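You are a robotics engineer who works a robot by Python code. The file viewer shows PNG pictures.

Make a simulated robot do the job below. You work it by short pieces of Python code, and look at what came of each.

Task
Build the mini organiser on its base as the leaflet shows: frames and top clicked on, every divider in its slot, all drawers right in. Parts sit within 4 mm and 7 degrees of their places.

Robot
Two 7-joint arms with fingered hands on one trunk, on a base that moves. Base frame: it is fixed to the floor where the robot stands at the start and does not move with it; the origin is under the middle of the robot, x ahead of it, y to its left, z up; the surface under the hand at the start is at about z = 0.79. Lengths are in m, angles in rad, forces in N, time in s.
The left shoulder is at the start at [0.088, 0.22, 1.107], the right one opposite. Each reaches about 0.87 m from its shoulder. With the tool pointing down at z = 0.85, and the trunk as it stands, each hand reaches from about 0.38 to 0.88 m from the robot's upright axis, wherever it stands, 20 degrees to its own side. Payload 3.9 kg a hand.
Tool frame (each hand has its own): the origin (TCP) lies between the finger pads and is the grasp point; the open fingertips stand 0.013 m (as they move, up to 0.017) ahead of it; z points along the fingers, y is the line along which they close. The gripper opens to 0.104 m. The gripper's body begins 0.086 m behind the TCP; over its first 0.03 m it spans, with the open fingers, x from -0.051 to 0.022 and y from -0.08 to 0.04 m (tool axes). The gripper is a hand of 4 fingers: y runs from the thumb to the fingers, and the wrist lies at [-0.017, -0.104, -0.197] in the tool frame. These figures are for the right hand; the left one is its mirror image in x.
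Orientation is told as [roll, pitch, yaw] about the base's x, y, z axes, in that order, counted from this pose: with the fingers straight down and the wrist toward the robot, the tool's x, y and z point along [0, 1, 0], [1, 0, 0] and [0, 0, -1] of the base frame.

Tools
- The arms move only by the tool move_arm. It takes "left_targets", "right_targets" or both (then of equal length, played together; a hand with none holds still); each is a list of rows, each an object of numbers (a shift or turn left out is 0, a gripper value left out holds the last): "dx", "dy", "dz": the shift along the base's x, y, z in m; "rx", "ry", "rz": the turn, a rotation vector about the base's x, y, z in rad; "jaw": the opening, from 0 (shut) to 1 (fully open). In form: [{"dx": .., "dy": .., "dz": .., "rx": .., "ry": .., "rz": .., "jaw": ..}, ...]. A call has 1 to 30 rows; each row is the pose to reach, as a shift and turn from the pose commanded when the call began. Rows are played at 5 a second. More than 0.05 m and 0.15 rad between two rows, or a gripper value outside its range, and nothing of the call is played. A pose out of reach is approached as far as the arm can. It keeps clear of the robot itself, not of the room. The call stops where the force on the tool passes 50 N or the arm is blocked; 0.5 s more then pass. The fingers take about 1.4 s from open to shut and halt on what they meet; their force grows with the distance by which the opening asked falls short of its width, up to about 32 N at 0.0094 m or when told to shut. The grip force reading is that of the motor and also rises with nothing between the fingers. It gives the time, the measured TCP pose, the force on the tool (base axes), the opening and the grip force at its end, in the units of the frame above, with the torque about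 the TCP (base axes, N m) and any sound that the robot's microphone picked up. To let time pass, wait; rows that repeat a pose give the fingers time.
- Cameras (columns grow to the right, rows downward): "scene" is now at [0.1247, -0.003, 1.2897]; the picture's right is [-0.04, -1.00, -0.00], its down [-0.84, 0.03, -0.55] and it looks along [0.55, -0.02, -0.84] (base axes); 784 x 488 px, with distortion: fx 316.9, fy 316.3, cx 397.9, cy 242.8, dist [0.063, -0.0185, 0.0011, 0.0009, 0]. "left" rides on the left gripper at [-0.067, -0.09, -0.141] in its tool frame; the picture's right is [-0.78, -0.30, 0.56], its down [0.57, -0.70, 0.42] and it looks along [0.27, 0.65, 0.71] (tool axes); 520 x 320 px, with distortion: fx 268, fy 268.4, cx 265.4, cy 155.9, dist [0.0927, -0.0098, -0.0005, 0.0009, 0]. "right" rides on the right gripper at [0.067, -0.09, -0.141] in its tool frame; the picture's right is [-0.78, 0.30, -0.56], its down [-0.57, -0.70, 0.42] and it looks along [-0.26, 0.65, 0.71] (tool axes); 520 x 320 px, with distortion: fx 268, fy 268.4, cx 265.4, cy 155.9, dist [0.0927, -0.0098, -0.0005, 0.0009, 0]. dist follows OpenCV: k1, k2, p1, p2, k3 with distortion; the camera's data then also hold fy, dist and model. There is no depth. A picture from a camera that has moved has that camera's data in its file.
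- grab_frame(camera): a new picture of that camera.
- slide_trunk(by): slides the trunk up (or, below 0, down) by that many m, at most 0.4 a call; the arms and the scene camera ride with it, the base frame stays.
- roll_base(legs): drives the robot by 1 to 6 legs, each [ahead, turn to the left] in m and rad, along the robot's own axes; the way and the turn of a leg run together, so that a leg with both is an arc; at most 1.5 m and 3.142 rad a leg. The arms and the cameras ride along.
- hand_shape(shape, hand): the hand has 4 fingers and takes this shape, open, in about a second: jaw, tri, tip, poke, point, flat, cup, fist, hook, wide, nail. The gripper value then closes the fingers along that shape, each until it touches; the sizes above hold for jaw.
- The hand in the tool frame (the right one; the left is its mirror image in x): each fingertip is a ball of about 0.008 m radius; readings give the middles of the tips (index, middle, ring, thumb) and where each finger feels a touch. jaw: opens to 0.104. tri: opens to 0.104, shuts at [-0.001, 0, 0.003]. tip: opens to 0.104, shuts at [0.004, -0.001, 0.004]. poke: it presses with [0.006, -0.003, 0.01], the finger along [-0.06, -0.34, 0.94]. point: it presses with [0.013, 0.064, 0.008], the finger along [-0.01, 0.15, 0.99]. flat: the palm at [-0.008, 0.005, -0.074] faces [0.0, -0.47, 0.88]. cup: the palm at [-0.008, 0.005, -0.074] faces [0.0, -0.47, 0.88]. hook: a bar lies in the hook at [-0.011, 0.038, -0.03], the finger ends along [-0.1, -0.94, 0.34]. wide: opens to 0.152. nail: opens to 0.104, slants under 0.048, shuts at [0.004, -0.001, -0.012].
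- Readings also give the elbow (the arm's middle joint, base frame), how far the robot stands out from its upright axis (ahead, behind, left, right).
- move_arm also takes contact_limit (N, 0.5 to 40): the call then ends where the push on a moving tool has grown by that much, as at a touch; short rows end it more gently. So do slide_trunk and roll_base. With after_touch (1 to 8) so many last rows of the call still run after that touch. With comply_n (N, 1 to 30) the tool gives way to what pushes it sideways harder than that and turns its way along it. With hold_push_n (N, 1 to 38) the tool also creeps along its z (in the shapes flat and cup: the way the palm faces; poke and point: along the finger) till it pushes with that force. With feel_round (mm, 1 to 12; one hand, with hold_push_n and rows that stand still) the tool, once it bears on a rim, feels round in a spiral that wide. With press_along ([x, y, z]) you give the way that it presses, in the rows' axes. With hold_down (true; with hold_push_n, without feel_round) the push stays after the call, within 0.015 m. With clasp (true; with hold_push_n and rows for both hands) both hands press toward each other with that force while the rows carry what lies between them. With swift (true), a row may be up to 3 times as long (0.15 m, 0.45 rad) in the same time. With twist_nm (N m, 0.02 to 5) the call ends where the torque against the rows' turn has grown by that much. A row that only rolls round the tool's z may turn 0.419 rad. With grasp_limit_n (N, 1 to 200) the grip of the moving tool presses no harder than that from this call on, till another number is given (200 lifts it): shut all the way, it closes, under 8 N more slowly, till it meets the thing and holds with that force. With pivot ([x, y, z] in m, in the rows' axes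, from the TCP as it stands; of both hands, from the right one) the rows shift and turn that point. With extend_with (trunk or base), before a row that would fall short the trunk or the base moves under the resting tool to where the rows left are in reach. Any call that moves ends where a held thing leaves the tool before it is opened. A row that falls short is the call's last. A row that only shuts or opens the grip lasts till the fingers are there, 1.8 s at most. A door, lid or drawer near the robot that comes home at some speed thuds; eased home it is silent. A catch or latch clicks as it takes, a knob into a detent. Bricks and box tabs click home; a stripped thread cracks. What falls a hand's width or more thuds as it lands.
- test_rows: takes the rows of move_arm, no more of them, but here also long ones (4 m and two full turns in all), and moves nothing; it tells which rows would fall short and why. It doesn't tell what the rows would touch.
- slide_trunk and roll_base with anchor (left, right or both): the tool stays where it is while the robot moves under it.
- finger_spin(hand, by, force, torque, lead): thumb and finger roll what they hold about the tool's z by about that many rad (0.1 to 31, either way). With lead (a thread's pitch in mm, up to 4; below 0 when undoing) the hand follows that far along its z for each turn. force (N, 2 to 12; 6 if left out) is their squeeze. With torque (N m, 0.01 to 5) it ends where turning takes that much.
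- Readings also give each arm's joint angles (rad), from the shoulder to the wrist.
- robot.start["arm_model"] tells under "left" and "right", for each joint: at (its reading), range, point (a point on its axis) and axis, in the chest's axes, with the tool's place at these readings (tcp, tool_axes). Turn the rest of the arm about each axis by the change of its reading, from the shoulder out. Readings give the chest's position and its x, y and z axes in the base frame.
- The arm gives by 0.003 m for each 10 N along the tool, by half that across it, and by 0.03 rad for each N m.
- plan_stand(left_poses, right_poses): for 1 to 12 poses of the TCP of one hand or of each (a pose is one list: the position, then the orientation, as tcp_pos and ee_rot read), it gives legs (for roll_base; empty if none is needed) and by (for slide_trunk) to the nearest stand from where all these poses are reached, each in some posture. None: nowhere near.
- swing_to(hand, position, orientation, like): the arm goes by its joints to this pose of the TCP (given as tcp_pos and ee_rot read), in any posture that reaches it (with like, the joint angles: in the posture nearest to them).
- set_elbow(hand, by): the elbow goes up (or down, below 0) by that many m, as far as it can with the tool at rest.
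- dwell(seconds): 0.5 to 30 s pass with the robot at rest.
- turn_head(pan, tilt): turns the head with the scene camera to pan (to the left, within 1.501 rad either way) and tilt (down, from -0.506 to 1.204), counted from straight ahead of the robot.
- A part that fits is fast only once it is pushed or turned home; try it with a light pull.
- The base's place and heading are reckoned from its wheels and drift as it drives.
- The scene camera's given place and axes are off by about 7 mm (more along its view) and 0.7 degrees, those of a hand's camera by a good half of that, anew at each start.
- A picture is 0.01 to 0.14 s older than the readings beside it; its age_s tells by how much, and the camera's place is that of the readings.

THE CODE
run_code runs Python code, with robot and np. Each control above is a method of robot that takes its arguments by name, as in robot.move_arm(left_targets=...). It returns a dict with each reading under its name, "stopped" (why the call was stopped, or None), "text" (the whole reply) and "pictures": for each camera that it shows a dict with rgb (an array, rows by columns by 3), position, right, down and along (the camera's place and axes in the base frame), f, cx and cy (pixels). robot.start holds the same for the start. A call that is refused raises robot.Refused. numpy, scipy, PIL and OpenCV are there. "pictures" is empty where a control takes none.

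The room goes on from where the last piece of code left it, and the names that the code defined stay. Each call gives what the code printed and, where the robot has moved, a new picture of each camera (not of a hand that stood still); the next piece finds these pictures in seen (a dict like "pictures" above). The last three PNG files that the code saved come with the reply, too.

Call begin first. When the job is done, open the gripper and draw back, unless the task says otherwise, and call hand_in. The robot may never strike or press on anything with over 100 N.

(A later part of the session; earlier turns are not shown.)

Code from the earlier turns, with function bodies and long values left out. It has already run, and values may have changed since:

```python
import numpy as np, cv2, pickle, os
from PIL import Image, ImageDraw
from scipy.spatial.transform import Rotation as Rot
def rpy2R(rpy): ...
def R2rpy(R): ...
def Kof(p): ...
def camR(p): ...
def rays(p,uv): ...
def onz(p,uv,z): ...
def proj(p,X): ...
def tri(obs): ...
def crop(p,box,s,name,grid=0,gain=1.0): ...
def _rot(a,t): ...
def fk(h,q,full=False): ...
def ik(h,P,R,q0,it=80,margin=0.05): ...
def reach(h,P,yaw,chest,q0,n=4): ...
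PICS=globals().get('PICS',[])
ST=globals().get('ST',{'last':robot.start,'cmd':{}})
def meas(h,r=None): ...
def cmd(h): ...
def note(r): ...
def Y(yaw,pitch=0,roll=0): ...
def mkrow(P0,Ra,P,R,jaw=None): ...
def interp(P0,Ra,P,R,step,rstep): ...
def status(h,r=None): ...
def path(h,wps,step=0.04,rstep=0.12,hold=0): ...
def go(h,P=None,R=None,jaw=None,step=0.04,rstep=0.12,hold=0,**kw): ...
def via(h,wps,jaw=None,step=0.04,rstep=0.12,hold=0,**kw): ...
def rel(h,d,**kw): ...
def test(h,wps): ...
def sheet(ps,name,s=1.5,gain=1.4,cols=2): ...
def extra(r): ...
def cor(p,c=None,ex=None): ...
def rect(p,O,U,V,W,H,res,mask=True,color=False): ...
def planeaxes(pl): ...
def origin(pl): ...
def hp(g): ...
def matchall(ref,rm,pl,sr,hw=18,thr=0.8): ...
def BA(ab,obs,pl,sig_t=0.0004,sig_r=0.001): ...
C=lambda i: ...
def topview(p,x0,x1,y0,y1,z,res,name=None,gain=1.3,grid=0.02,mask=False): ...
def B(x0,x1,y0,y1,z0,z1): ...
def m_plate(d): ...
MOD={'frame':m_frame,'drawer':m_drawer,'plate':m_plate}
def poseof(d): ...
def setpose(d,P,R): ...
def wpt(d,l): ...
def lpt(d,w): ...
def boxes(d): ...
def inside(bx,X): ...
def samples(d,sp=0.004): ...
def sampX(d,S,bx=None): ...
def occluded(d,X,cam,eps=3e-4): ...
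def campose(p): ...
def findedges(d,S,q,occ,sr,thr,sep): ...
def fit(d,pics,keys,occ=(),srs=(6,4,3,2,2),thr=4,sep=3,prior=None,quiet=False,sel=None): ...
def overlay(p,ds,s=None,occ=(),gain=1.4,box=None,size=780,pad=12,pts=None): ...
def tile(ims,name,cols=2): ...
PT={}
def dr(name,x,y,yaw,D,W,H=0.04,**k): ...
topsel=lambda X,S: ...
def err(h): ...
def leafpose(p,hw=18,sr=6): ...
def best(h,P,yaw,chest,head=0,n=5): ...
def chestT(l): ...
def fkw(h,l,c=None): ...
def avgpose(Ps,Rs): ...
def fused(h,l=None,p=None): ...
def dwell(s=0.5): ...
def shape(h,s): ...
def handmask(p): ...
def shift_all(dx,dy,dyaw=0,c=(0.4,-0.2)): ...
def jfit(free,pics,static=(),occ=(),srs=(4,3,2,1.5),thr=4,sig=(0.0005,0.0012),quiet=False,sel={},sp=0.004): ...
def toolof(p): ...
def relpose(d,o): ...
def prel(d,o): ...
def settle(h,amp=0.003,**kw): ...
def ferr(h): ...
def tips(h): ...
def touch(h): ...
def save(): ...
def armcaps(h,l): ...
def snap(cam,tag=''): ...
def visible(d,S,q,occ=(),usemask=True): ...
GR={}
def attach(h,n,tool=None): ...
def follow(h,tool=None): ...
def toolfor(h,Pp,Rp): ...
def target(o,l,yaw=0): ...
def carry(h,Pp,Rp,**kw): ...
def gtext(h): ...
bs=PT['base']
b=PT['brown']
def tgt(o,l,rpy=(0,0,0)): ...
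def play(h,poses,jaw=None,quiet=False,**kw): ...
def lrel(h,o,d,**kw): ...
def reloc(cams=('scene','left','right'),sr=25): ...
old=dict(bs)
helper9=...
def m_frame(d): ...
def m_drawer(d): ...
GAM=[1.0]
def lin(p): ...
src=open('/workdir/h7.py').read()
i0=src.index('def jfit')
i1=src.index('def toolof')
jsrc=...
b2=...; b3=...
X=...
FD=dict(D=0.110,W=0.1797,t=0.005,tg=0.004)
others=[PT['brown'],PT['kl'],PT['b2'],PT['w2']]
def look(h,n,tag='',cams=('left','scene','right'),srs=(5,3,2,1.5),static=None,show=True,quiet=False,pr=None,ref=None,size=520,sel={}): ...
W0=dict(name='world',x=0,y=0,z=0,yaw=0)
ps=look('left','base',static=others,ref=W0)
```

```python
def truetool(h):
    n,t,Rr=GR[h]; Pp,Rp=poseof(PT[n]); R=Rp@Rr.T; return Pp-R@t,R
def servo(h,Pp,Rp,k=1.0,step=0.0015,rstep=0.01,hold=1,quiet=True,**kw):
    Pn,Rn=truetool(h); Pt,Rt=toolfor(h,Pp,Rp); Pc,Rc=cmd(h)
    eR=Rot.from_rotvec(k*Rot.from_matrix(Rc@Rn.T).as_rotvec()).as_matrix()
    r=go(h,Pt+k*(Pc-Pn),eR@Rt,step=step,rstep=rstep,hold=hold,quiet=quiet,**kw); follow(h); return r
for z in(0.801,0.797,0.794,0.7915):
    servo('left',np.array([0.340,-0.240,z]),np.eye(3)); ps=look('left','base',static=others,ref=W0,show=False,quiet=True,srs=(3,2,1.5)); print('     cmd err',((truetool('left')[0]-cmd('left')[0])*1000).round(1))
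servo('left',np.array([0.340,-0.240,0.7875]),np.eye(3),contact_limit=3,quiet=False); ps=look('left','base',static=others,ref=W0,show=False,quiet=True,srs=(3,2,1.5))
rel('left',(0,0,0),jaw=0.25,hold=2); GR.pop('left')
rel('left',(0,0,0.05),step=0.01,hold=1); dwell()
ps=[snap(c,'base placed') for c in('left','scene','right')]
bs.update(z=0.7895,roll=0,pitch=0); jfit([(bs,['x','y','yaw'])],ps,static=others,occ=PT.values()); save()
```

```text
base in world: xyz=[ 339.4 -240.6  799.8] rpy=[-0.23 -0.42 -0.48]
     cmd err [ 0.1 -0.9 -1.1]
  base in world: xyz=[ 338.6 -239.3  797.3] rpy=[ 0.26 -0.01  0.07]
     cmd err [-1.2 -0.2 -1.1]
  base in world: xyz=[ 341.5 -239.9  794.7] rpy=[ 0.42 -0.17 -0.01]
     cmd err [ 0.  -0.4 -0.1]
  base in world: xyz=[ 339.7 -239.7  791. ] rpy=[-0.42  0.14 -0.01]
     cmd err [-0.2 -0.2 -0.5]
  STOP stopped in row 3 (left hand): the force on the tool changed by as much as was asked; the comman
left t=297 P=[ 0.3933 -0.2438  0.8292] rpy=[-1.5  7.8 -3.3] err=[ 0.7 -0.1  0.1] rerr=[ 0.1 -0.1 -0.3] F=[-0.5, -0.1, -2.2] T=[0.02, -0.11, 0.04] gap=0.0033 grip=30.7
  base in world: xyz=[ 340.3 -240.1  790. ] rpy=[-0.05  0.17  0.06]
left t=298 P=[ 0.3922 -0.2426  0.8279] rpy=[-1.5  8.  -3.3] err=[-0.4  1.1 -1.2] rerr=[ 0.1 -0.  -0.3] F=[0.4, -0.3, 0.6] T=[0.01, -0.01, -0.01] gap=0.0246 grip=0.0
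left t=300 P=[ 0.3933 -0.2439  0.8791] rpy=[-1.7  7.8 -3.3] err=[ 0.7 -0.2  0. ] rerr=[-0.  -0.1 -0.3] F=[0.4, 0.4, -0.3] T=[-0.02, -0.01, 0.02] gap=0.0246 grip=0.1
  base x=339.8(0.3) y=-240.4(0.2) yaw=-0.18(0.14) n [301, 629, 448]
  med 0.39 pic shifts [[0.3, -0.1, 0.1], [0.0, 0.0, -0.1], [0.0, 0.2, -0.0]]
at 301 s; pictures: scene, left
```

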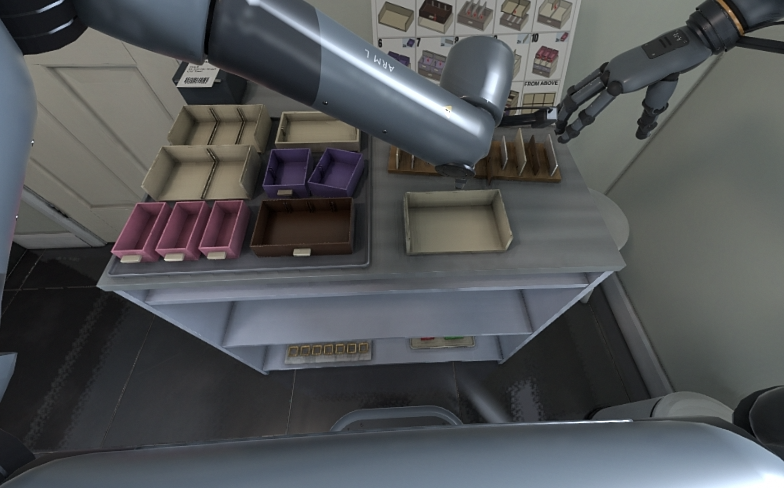

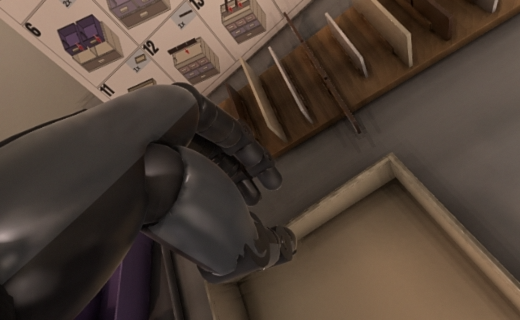

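```python
def hover(h,n,Pg,Rg,dz=0.035,static=(),cams=('left','scene','right'),keys=('x','y','yaw'),srs=(4,3,2,1.5)):
    go(h,Pg+[0,0,dz],Rg,step=0.02,rstep=0.05,quiet=True); settle(h,0.002); dwell(); print('ferr',ferr(h))
    ps=[snap(c,'hover '+n) for c in cams]
    jfit([(PT[n],keys)],ps,static=static,occ=PT.values(),srs=srs); print('tips in part',(lpt(PT[n],tips(h))*1000).round(1).tolist())
    tile([overlay(p,[PT[n]],occ=PT.values(),size=520,pts=tips(h)) for p in ps],'a.png',3); return ps
rel('left',(0,0,0.07),step=0.02,quiet=True)
shape('left','tri'); rel('left',(0,0,0),jaw=0.18,quiet=True)
Pg=wpt(b,(0.0482,0,0.0377-0.015))+[0,0,0.003]; Rg=Y(0)
print(test('left',[(Pg+[0,0,0.13],Rg),(Pg,Rg)]))
go('left',Pg+[0,0,0.13],Rg,step=0.03,rstep=0.05)
ps=hover('left','brown',Pg,Rg,static=[bs,PT['purB']])
```

```text
every row is in reach
left fingertips at the last pose, as now bent (base frame): [[0.406, 0.023, 0.814], [0.406, 0.042, 0.814], [0.382, 0.061, 0.872], [0.37, 0.031, 0.815]]
left t=307 P=[0.3887 0.03   0.9466] rpy=[ 0.1  0.1 -0.1] err=[-0.  -1.4 -1.3] rerr=[ 0.1  0.1 -0.1] F=[0.4, -0.3, 0.1] T=[-0.01, -0.02, 0.0] gap=0.0171 grip=0.0
ferr [-0.97 -0.04  0.04  0.22  0.24  0.04]
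  brown x=339.7(0.3) y=31.6(0.2) yaw=0.18(0.18) n [192, 496, 201]
  med 0.39 pic shifts [[-0.2, -0.1, 0.3], [0.0, 0.1, -0.1], [0.3, 0.1, 0.2]]
tips in part [[64.3, -8.6, 55.9], [65.2, 10.6, 56.4], [41.6, 29.4, 114.1], [29.1, -0.6, 58.4]]
at 312 s; pictures: scene, left, a.png
```

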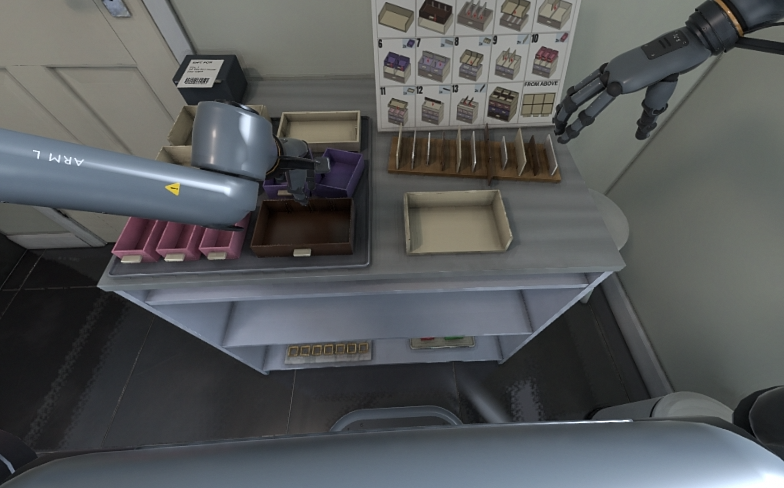

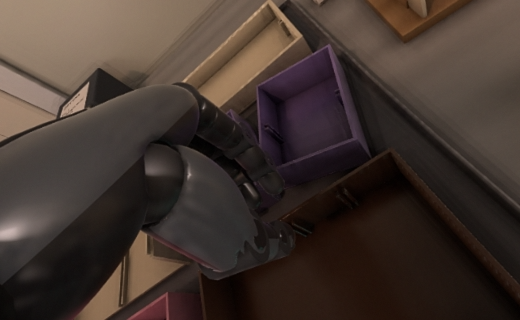

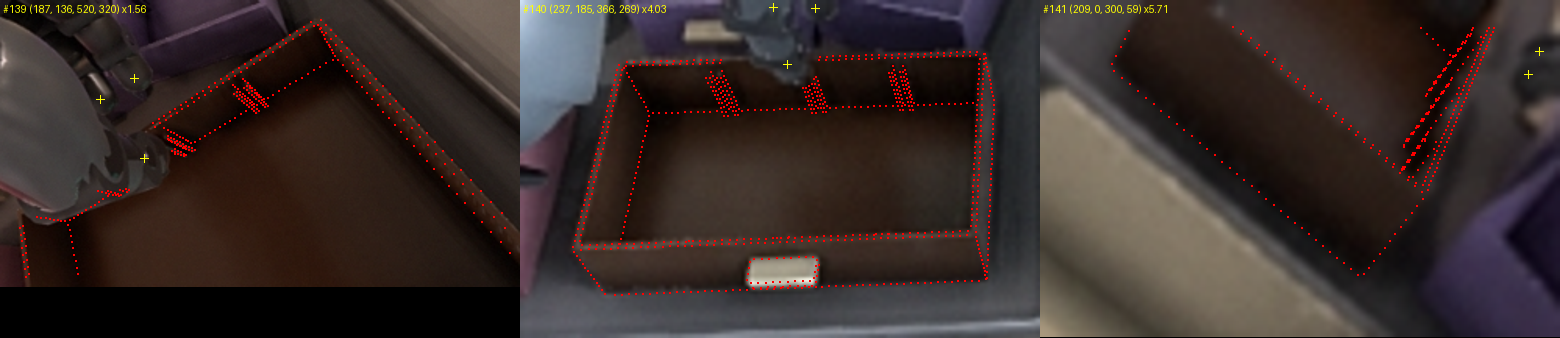

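```python
def pinch(h,n,Pg,Rg,lift=0.02,force=30,pre=0.07):
    r=go(h,Pg,Rg,step=0.004,contact_limit=3,hold=1)
    if r['stopped']: print('stopped on the way down; cmd',cmd(h)[0],'aim',Pg); return False
    if pre: rel(h,(0,0,0),jaw=pre,hold=1,quiet=True)
    rel(h,(0,0,0),jaw=0,hold=3,grasp_limit_n=force,quiet=True); print(gtext(h)); attach(h,n)
    if lift: rel(h,(0,0,lift),step=0.003,hold=1); dwell(); follow(h); print(gtext(h))
    return True
Pg=wpt(b,(0.0482,0,0.0377-0.015))+[0,0,0.003]
if pinch('left','brown',Pg,Rg,pre=0.09):
    ps=look('left','brown',static=[bs,PT['purB'],PT['pink1']],ref=W0,srs=(10,8,5,3,2,1.5))
```

```text
left t=314 P=[0.3876 0.0315 0.8182] rpy=[0.2 0.1 0.1] err=[-0.3 -0.2  0.3] rerr=[0.2 0.1 0.1] F=[-1.2, -0.2, 1.6] T=[0.01, 0.0, 0.02] gap=0.0173 grip=0.0
left_finger_gap: 0.0053 | left_grip_force: 21.3 | left_fingertips: [[-0.0081, 0.0087, 0.0047], [0.0111, 0.0092, 0.0027], [0.0299, -0.0051, -0.0638], [-0.0007, -0.007, 0.0008]] | left_touch: [[-0.0071, 0.0038, 0.0033], [0.0105, 0.0041, 0.0028], -, [0.0008, -0.0037, 0.0007]]
left t=318 P=[0.388  0.0315 0.8382] rpy=[0.2 0.1 0.1] err=[ 0.1 -0.2  0.3] rerr=[0.2 0.1 0.1] F=[-1.1, 0.3, -0.9] T=[0.02, -0.05, -0.02] gap=0.0034 grip=29.8
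left_finger_gap: 0.0034 | left_grip_force: 29.8 | left_fingertips: [[-0.0068, 0.0082, 0.0035], [0.0111, 0.0092, 0.0027], [0.0299, -0.0051, -0.0638], [-0.0001, -0.0061, 0.0011]] | left_touch: [[-0.0072, 0.0046, 0.0024], [0.0114, 0.0049, 0.0037], -, [-0.0003, -0.0043, 0.0006]]
  brown x=340.2(0.4) y=32.0(0.2) z=811.6(0.4) yaw=0.06(0.20) roll=-1.19(0.26) pitch=-0.26(0.48) n [141, 387, 103]
  med 0.39 pic shifts [[0.0, 0.4, 0.0], [0.1, 0.1, -0.0], [-0.1, 0.1, 0.0]]
  brown in world: xyz=[340.2  32.  811.6] rpy=[-1.19 -0.26  0.06]
at 319 s; pictures: scene, left, a.png
```

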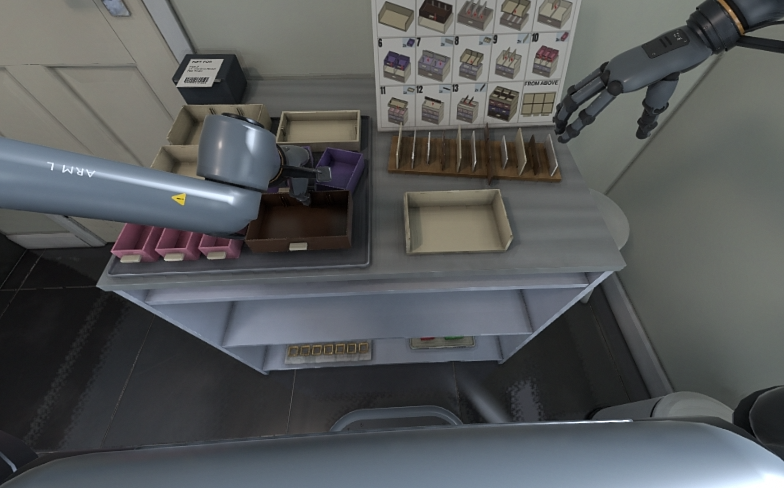

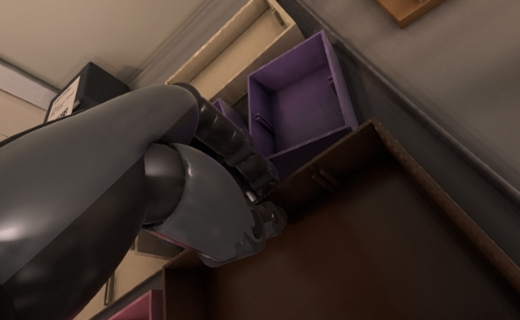

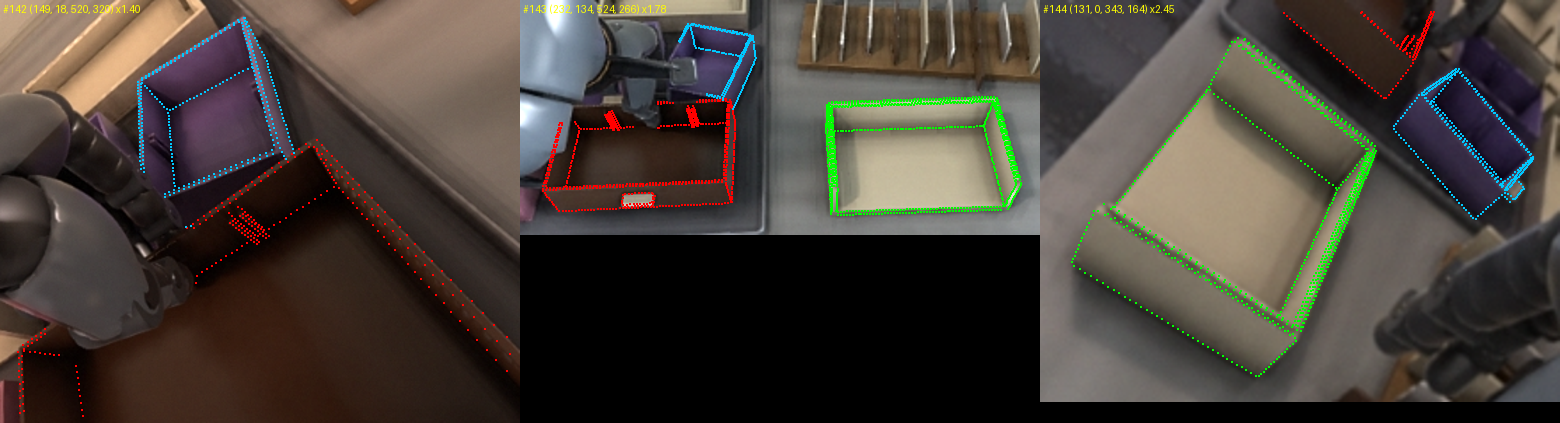

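```python
rel('left',(0,0,0.05),step=0.015,quiet=True)
carry('left',*tgt(bs,(-0.036,-0.001,0.066),(-2,0,0)),step=0.02,rstep=0.04,quiet=True)
carry('left',*tgt(bs,(-0.036,-0.001,0.059),(-2,0,0)),step=0.003,quiet=True); settle('left',0.002); dwell()
ps=look('left','brown',show=False,static=[bs,PT['kl'],PT['b2']])
def edges(n,o):
    d=PT[n]; c=lpt(o,wpt(d,[(x*d['D']/2,y*d['W']/2,0) for y in(1,-1) for x in(-1,1)]))*1000
    print('     left edge y,z',c[:2,1:].round(1).tolist(),'right edge',c[2:,1:].round(1).tolist()); return c
edges('brown',bs)
for l,rpy in [((-0.036,-0.001,0.054),(-2,0,0)),((-0.036,-0.001,0.050),(-2,0,0)),((-0.036,-0.0005,0.0475),(-2,0,0))]:
    r=servo('left',*tgt(bs,l,rpy),k=0.5,contact_limit=3); ps=look('left','brown',show=True,quiet=True,srs=(3,2,1.5),static=[bs,PT['kl'],PT['b2']]); edges('brown',bs)
    if r['stopped']: break
print(status('left'))
```

```text
brown x=303.2(0.3) y=-242.7(0.2) z=848.5(0.4) yaw=1.38(0.15) roll=-1.41(0.24) pitch=-0.15(0.44) n [150, 316, 245]
  med 0.34 pic shifts [[0.4, -0.2, -0.1], [0.1, -0.0, 0.1], [-0.1, 0.0, 0.0]]
  brown in base: xyz=[-36.6  -2.4  59. ] rpy=[-1.41 -0.15  1.56]
     left edge y,z [[79.8, 56.8], [82.6, 57.1]] right edge [[-87.5, 60.9], [-84.7, 61.2]]
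  brown in base: xyz=[-35.6  -0.7  54. ] rpy=[-1.73 -0.22  0.1 ]
     left edge y,z [[82.8, 51.3], [83.0, 51.7]] right edge [[-84.5, 56.4], [-84.3, 56.8]]
  brown in base: xyz=[-36.3  -1.4  50.3] rpy=[-1.61  0.06  0.04]
     left edge y,z [[82.3, 48.0], [82.3, 47.9]] right edge [[-85.1, 52.7], [-85.0, 52.6]]
  brown in base: xyz=[-34.9  -0.8  47.4] rpy=[-1.98  0.41  0.06]
     left edge y,z [[82.8, 44.9], [82.9, 44.2]] right edge [[-84.5, 50.7], [-84.4, 50.0]]
left t=331 P=[ 0.3533 -0.2424  0.8632] rpy=[-1.5  0.2 -1.9] err=[ 1.7 -1.6  0.1] rerr=[ 0.1 -0.1  0. ] F=[0.6, 0.3, -1.1] T=[-0.04, -0.02, 0.0] gap=0.0035 grip=30.5
at 331 s; pictures: scene, left, a.png
```

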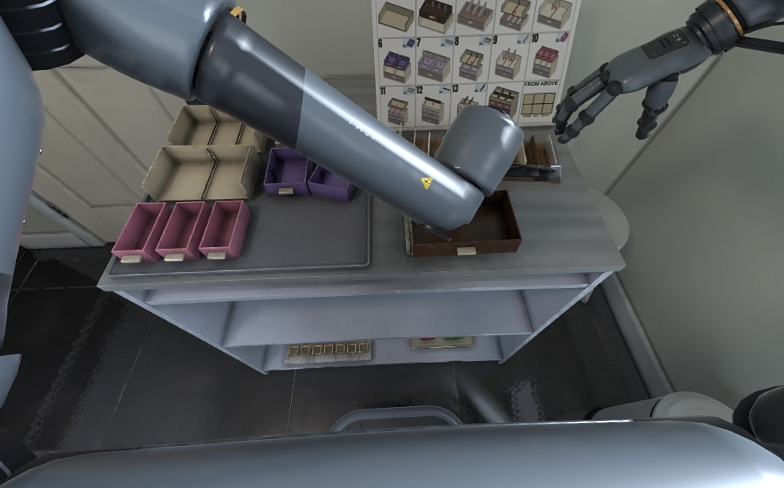

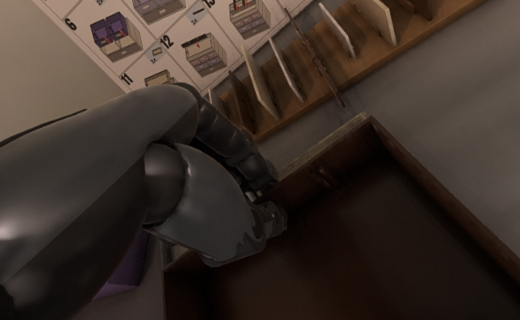

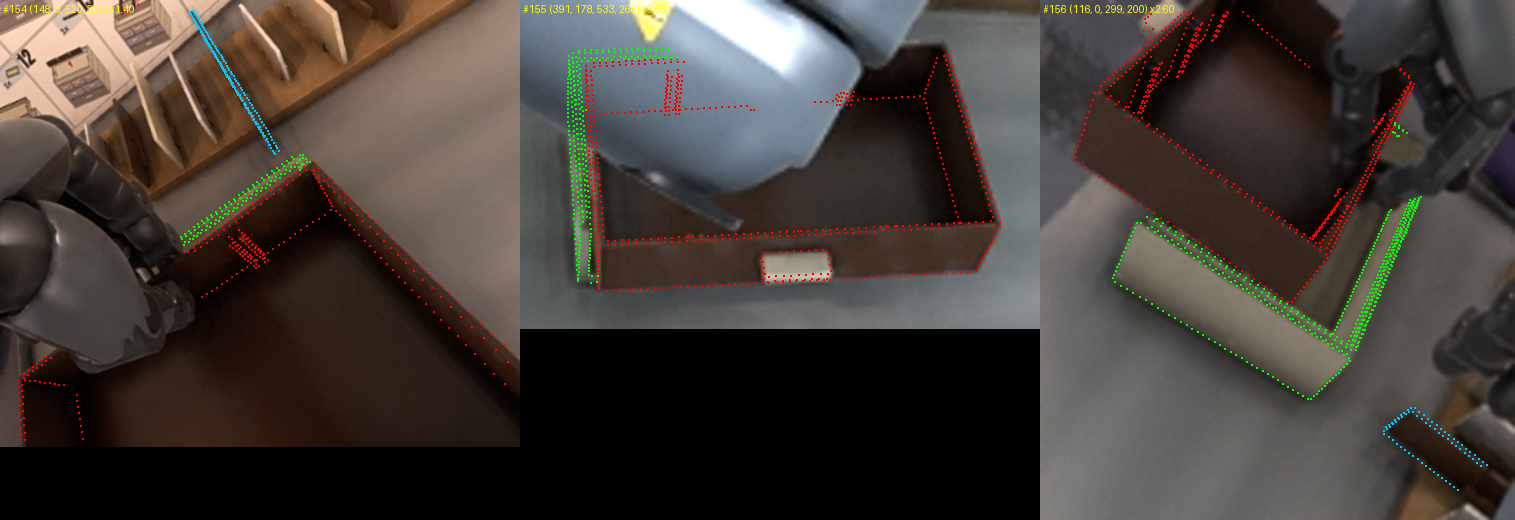

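```python
ST_=[bs,PT['kl'],PT['b2']]
for l,rpy in [((-0.036,0.0007,0.0455),(-1.5,0,0)),((-0.036,0.0006,0.0425),(-0.8,0,0)),((-0.036,0.0002,0.038),(0,0,0)),((-0.036,0,0.03),(0,0,0))]:
    r=servo('left',*tgt(bs,l,rpy),k=0.7,contact_limit=3); ps=look('left','brown',show=True,quiet=True,srs=(3,2,1.5),static=ST_); c=edges('brown',bs)
    if r['stopped'] or c[:,2].max()>l[2]*1000+4.5: break
print(status('left'))
```

```text
brown in base: xyz=[-37.1  -0.1  46. ] rpy=[-1.63  0.2   0.04]
     left edge y,z [[83.5, 43.8], [83.6, 43.4]] right edge [[-83.8, 48.6], [-83.8, 48.2]]
  brown in base: xyz=[-35.2  -0.1  42.7] rpy=[-1.16 -0.57  0.07]
     left edge y,z [[83.5, 40.5], [83.6, 41.5]] right edge [[-83.9, 43.9], [-83.7, 44.9]]
  brown in base: xyz=[-36.8   0.6  37.9] rpy=[0.37 0.14 0.12]
     left edge y,z [[84.2, 38.6], [84.4, 38.3]] right edge [[-83.2, 37.5], [-83.0, 37.2]]
  brown in base: xyz=[-36.    0.2  30.6] rpy=[-0.13  0.28 -0.31]
     left edge y,z [[84.2, 30.6], [83.6, 30.2]] right edge [[-83.2, 31.0], [-83.8, 30.5]]
left t=336 P=[ 0.3521 -0.2427  0.8464] rpy=[ 0.5  0.4 -2.4] err=[ 0.4 -1.6  0.8] rerr=[-0.   0.2 -0.3] F=[-0.3, 0.1, -0.5] T=[-0.01, -0.03, 0.0] gap=0.0035 grip=30.1
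at 336 s; pictures: scene, left, a.png
```

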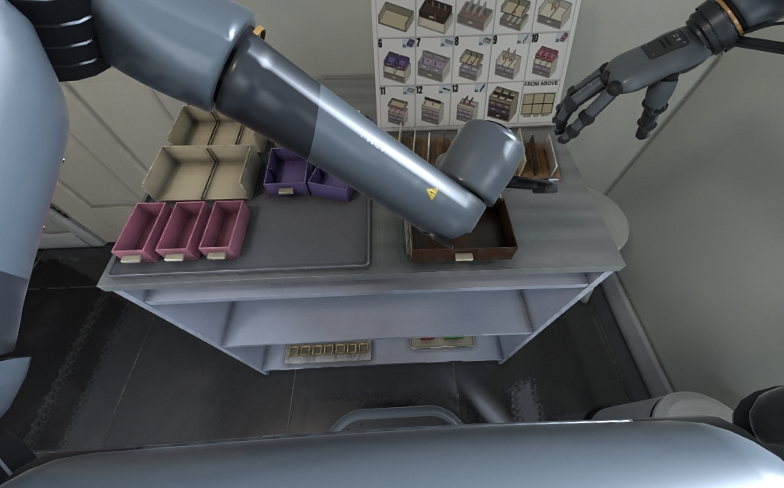

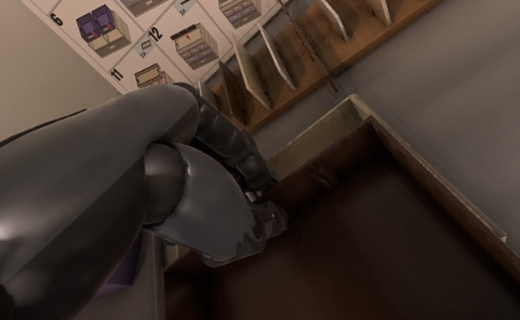

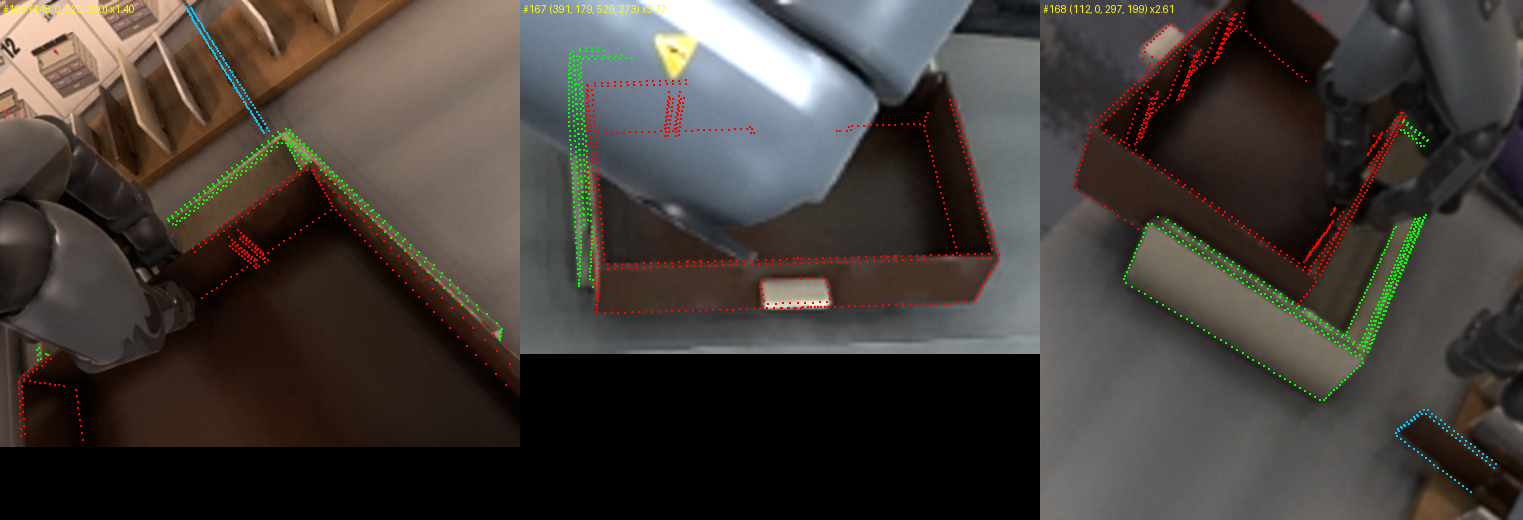

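```python
r=servo('left',*tgt(bs,(-0.036,0,0.012)),k=0.5,step=0.002,contact_limit=3); ps=look('left','brown',show=False,quiet=True,srs=(3,2,1.5),static=ST_)
r=servo('left',*tgt(bs,(-0.036,0,0.0045)),k=0.5,step=0.0015,contact_limit=3,quiet=False); ps=look('left','brown',show=False,quiet=True,srs=(3,2,1.5),static=ST_)
if relpose(b,bs)[0][2]<0.0085:
    rel('left',(0,0,0),jaw=0.12,hold=2); GR.pop('left'); print(gtext('left'))
    rel('left',(0,0,0.06),step=0.005,contact_limit=3,hold=1); dwell()
    ps=[snap(c,'brown set') for c in('left','scene','right')]
    b.update(roll=0,pitch=0); jfit([(b,['x','y','z','yaw']),(bs,dict(x=.002,y=.002,yaw=.01))],ps,static=ST_,occ=PT.values()); prel(b,bs)
    tile([overlay(p,[b,bs],occ=PT.values(),size=520) for p in ps],'a.png',3)
```

```text
brown in base: xyz=[-35.9  -0.3  12.3] rpy=[ 0.23 -0.31  0.52]
  STOP stopped in row 7 (left hand): the force on the tool changed by as much as was asked; the comman
left t=340 P=[ 0.3513 -0.2412  0.822 ] rpy=[ 0.7  0.1 -2.3] err=[-0.3  0.1 -0.2] rerr=[ 0.2 -0.1 -0.1] F=[-1.7, -0.5, 1.0] T=[-0.01, -0.03, 0.01] gap=0.0025 grip=30.0
  brown in base: xyz=[-37.2   0.1   6.2] rpy=[-0.79 -0.02 -0.57]
left t=342 P=[ 0.351  -0.2413  0.8236] rpy=[ 0.7  0.1 -2.3] err=[-0.6  0.   1.4] rerr=[ 0.2 -0.1 -0.1] F=[-1.8, -1.1, 0.3] T=[0.02, -0.05, 0.02] gap=0.0127 grip=0.0
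left_finger_gap: 0.0127 | left_grip_force: 0.0 | left_fingertips: [[-0.0081, 0.0116, 0.0044], [0.0112, 0.0134, 0.0026], [0.0299, -0.0051, -0.0638], [0.0002, -0.011, 0.0022]] | left_touch: [-, [0.0106, 0.046, -0.017], -, -]
left t=345 P=[ 0.3518 -0.2411  0.8823] rpy=[ 0.6  0.1 -2.3] err=[0.2 0.2 0.1] rerr=[ 0.1 -0.1 -0.1] F=[1.4, -0.1, -0.6] T=[0.04, -0.01, -0.01] gap=0.0121 grip=0.1
  brown x=304.3(0.4) y=-239.7(0.3) z=796.8(0.5) yaw=-0.79(0.17) n [217, 439, 388]
  base x=338.0(0.5) y=-240.3(0.2) yaw=-0.52(0.22) n [230, 342, 290]
  med 0.45 pic shifts [[0.3, -0.0, -0.1], [0.0, -0.0, 0.0], [-0.1, 0.2, -0.0]]
  brown in base: xyz=[-33.7   0.3   7.3] rpy=[ 0.    0.   -0.28]
at 346 s; pictures: scene, left, a.png
```

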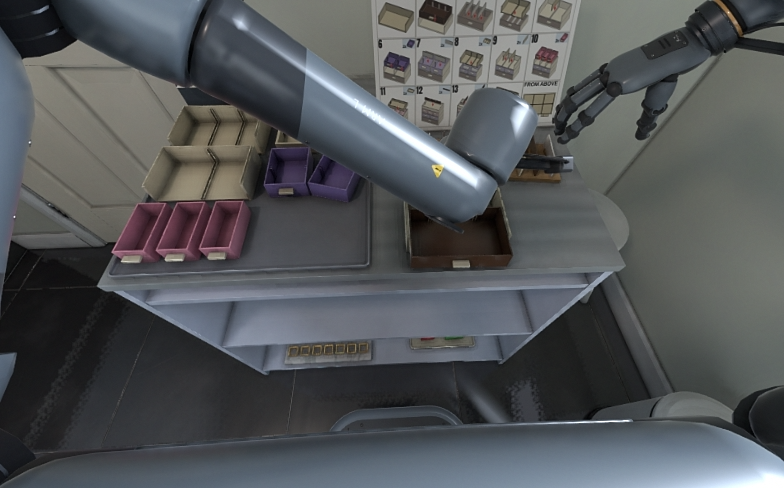

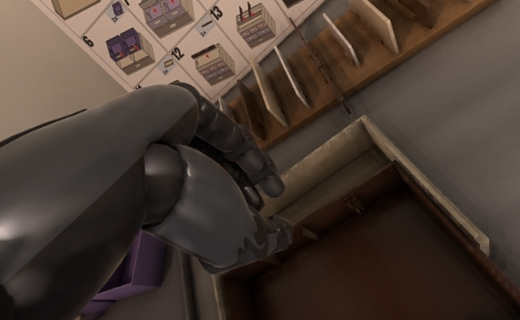

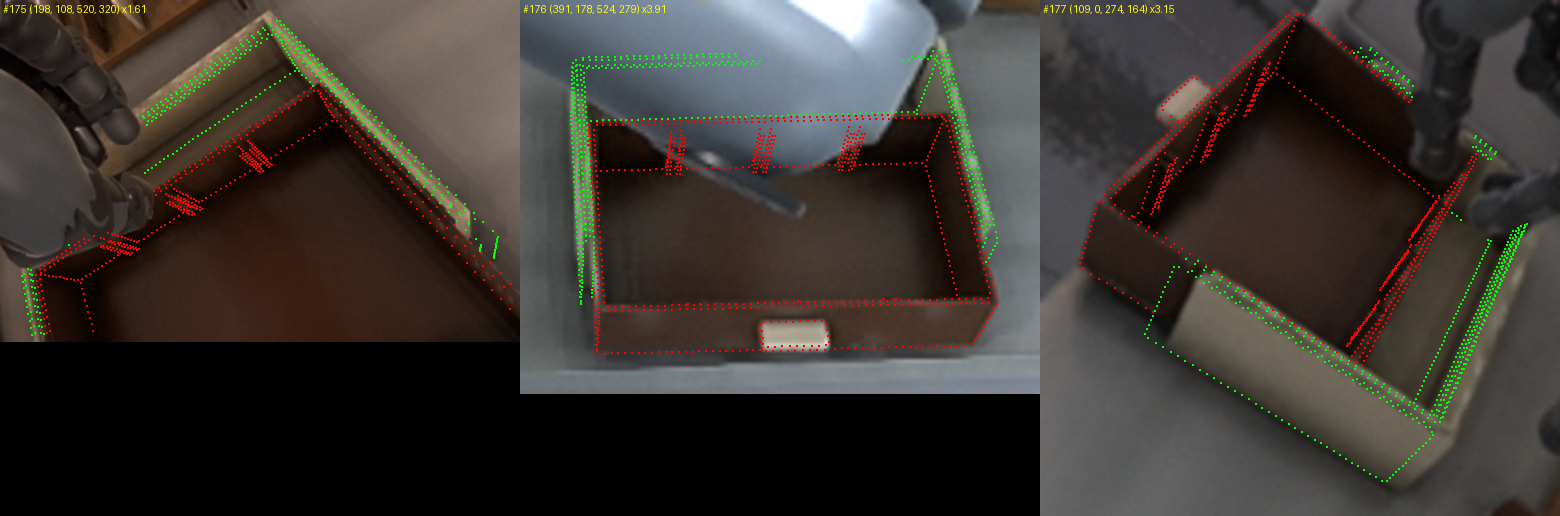

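```python
bs['x']+=0.010
for p in ps: p.pop('ex',None)
jfit([(b,['x','y','z','yaw']),(bs,['x','y','yaw'])],ps,static=ST_,occ=PT.values(),srs=(6,4,3,2,1.5)); prel(b,bs)
tile([overlay(p,[b,bs],occ=PT.values(),size=520) for p in ps],'a.png',3)
rel('left',(0,0,0.10),step=0.03,quiet=True)
go('left',(0.36,-0.03,1.08),Y(-90),rstep=0.06,step=0.03,quiet=True)
print(test('left',[((0.27,-0.10,1.10),Y(0,45)@np.eye(3) if 0 else Rot.from_euler('y',np.radians(45)).as_matrix()@Y(-90))]))
```

```text
brown x=304.5(0.4) y=-241.1(0.3) z=796.8(0.5) yaw=-0.96(0.17) n [189, 462, 381]
  base x=346.9(0.4) y=-240.4(0.2) yaw=-0.84(0.18) n [264, 316, 408]
  med 0.44 pic shifts [[0.3, 0.1, -0.0], [0.3, -0.1, -0.1], [-0.1, 0.2, -0.0]]
  brown in base: xyz=[-42.4  -1.3   7.3] rpy=[ 0.    0.   -0.12]
every row is in reach
left fingertips at the last pose, as now bent (base frame): [[0.262, -0.115, 1.103], [0.276, -0.115, 1.089], [0.33, -0.094, 1.117], [0.269, -0.086, 1.098]]
at 353 s; pictures: scene, left, a.png
```

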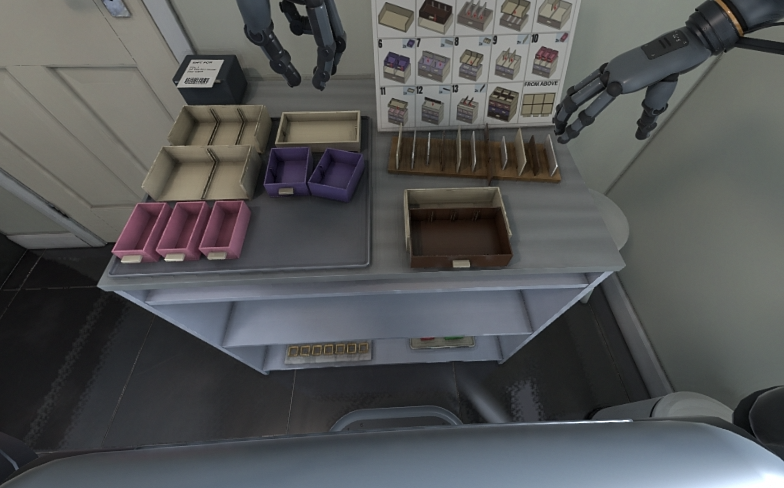

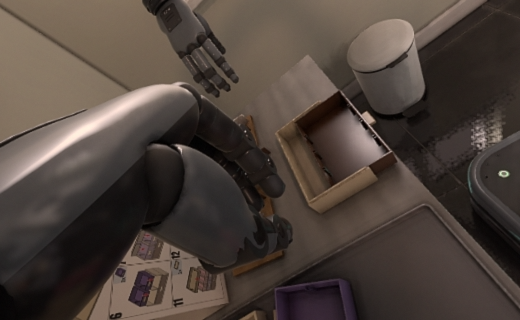

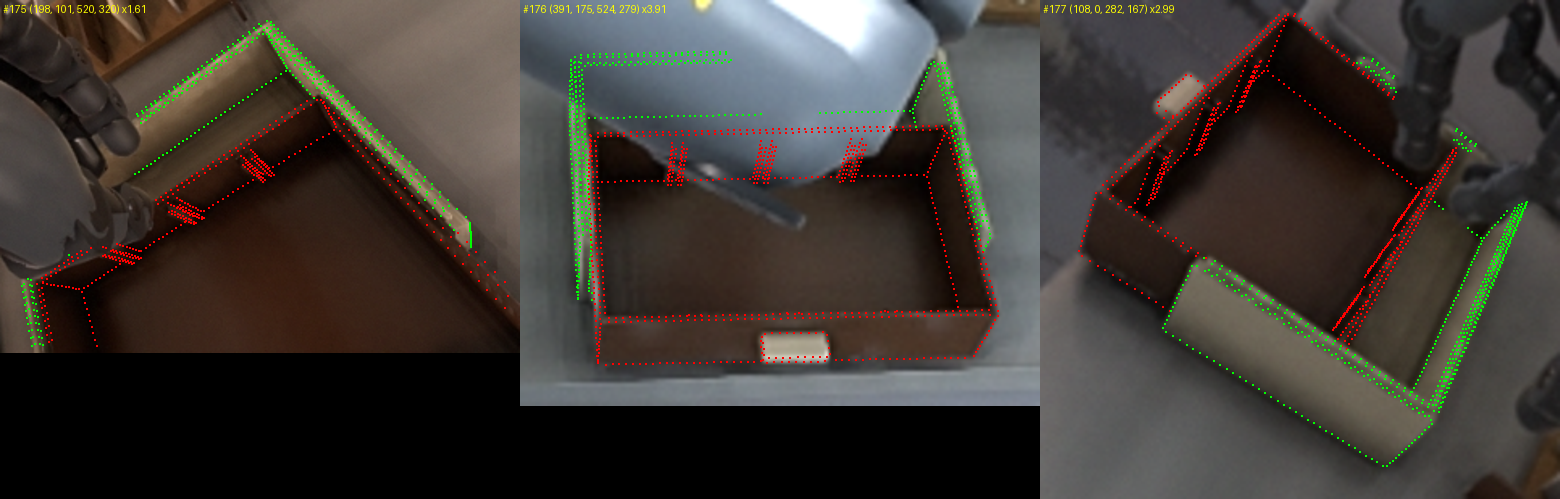

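```python
Rv=Rot.from_euler('y',np.radians(31)).as_matrix()@Y(-90)
print(test('left',[((0.24,-0.12,1.13),Rv)]))
go('left',(0.24,-0.12,1.13),Rv,rstep=0.06,step=0.03,hold=1); note(robot.turn_head(pan=0,tilt=0.5))
ims=[]
for sh,j in [('tri',0.10),('tip',0.10),('nail',0.10),('jaw',0.10),('poke',0.5),('tri',0.0)]:
    shape('left',sh); rel('left',(0,0,0),jaw=j,hold=2,quiet=True); dwell(); p=snap('scene',sh); P,R=fused('left'); q=cor(p)
    rs=0.00025; g,m=rect(q,P+R@np.array([0,-0.06,-0.09]),R[:,1],R[:,2],int(0.13/rs),int(0.115/rs),rs,color=True)
    I=Image.fromarray(np.clip(g*1.6,0,255).astype(np.uint8)); d=ImageDraw.Draw(I)
    for y in range(-50,70,10): d.line([(y+60)*4,0,(y+60)*4,460],fill=(255,255,0) if y==0 else (110,110,0)); d.text(((y+60)*4+1,448),str(y),fill=(255,255,0))
    for z in range(-80,20,10): d.line([0,(z+90)*4,520,(z+90)*4],fill=(255,255,0) if z==0 else (110,110,0)); d.text((1,(z+90)*4),str(z),fill=(255,255,0))
    for t in ST['last']['left_fingertips']: d.ellipse([(t[1]*1000+60)*4-3,(t[2]*1000+90)*4-3,(t[1]*1000+60)*4+3,(t[2]*1000+90)*4+3],fill=(255,0,0))
    d.text((30,3),sh+str(j),fill=(255,255,255)); ims.append(I); print(sh,ST['last']['left_finger_gap'],ST['last']['left_fingertips'])
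tile(ims,'a.png',3)
note(robot.turn_head(pan=-0.1,tilt=0.9))
```

```text
every row is in reach
left fingertips at the last pose, as now bent (base frame): [[0.232, -0.135, 1.13], [0.248, -0.135, 1.121], [0.294, -0.114, 1.161], [0.239, -0.106, 1.127]]
left t=355 P=[ 0.2398 -0.1225  1.1307] rpy=[-30.7   0.  -90. ] err=[-0.2 -2.5  0.7] rerr=[-0.  -0.3 -0. ] F=[-1.3, -0.3, -0.1] T=[0.01, -0.01, -0.01] gap=0.0121 grip=0.0
tri 0.0088 [[-0.0081, 0.0129, 0.0038], [0.0112, 0.0129, 0.004], [0.0301, -0.0071, -0.0541], [-0.0003, -0.0157, 0.0022]]
tip 0.0117 [[-0.0081, 0.012, 0.0036], [0.0121, -0.0031, -0.0462], [0.0301, -0.0071, -0.0541], [-0.0006, -0.0134, 0.003]]
nail 0.0104 [[-0.0079, 0.0124, -0.0118], [0.0109, -0.003, -0.0443], [0.0301, -0.0071, -0.0541], [-0.0005, -0.0147, -0.0139]]
jaw 0.0106 [[-0.0084, 0.0134, 0.0045], [0.0105, 0.0123, 0.0033], [0.0307, 0.0141, -0.0002], [0.0004, -0.014, 0.0027]]
poke 0.0 [[-0.0054, -0.0105, -0.0009], [0.0107, -0.0026, -0.0459], [0.0308, -0.0072, -0.0524], [-0.0177, 0.0006, -0.0343]]
tri 0.0 [[-0.0075, 0.0038, 0.0047], [0.011, 0.0, 0.0017], [0.0312, -0.0056, -0.0626], [0.0, -0.0027, 0.0009]]
at 388 s; pictures: scene, left, a.png
```

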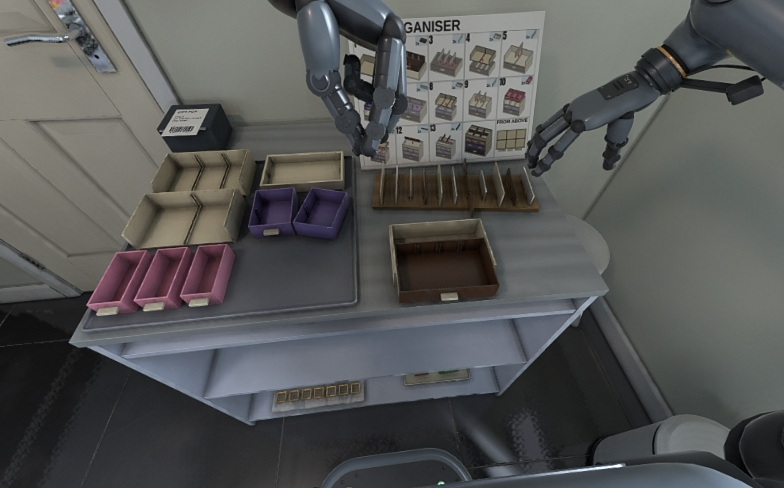

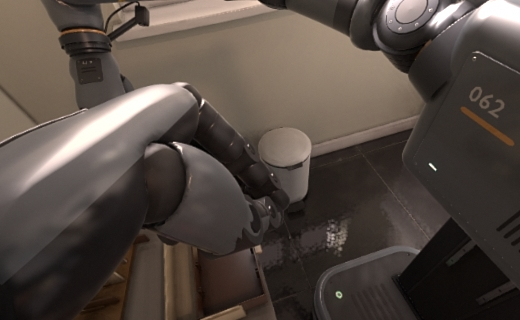

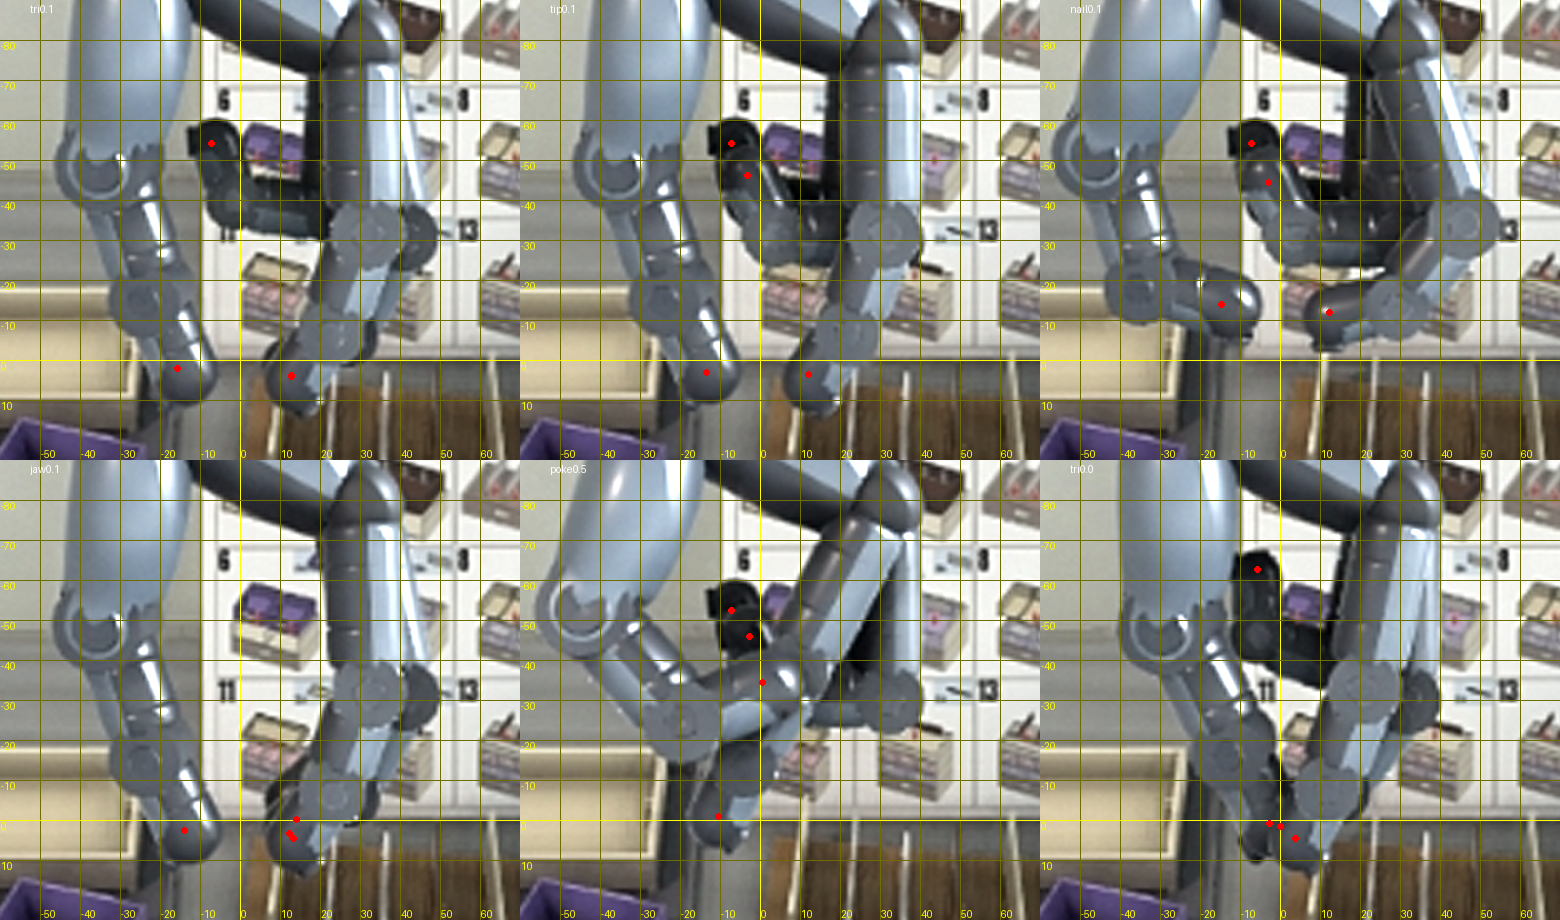

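```python
go('left',(0.36,-0.10,1.04),Y(-90),rstep=0.06,step=0.03,quiet=True)
r=shape('left','poke'); dwell(); print(ST['last']['left_fingertips'])
Rpush=Rot.from_euler('y',np.radians(-20)).as_matrix()@Y(-90)
def tipto(h,X,R,k=0): return np.array(X)-R@np.array(ST['last'][h+'_fingertips'][k])
def handle(d): return wpt(d,(-d['D']/2-d['hl'],0,d['hz']-d['ht']/2))
X0=handle(b)+[-0.018,0,0]; print(X0)
print(test('left',[(tipto('left',X0+[0,0,0.12],Rpush),Rpush),(tipto('left',X0,Rpush),Rpush),(tipto('left',X0+[0.055,0,0],Rpush),Rpush)]))
```

```text
[[-0.0059, -0.0144, -0.0037], [0.0109, -0.003, -0.0462], [0.03, -0.0065, -0.0543], [-0.0179, 0.0017, -0.0357]]
[ 0.2232 -0.24    0.82  ]
every row is in reach
left fingertips at the last pose, as now bent (base frame): [[0.28, -0.24, 0.82], [0.28, -0.252, 0.865], [0.295, -0.248, 0.879], [0.257, -0.256, 0.845]]
at 393 s; pictures: scene, left
```

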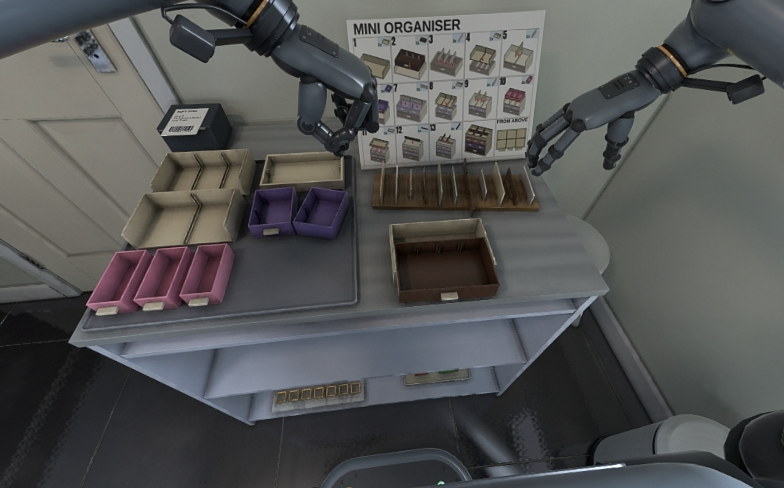

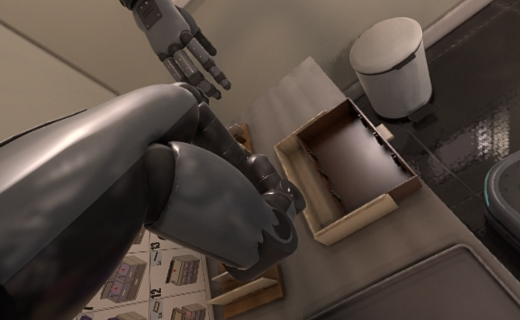

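```python
rel('left',(0,0,0),jaw=1,hold=3,quiet=True); print(gtext('left'))
shape('left','tip'); dwell(); shape('left','poke'); dwell(1); print(gtext('left'))
```

```text
left_finger_gap: 0.0 | left_grip_force: 0.1 | left_fingertips: [[-0.0049, -0.0168, -0.0037], [0.0109, -0.003, -0.0462], [0.03, -0.0065, -0.0543], [-0.0177, 0.0022, -0.0357]]
left_finger_gap: 0.0 | left_grip_force: 0.1 | left_fingertips: [[-0.0078, -0.0009, 0.0028], [0.0107, -0.0034, -0.0457], [0.0292, -0.0069, -0.0535], [-0.0067, -0.0038, -0.0399]]
at 399 s; pictures: scene
```

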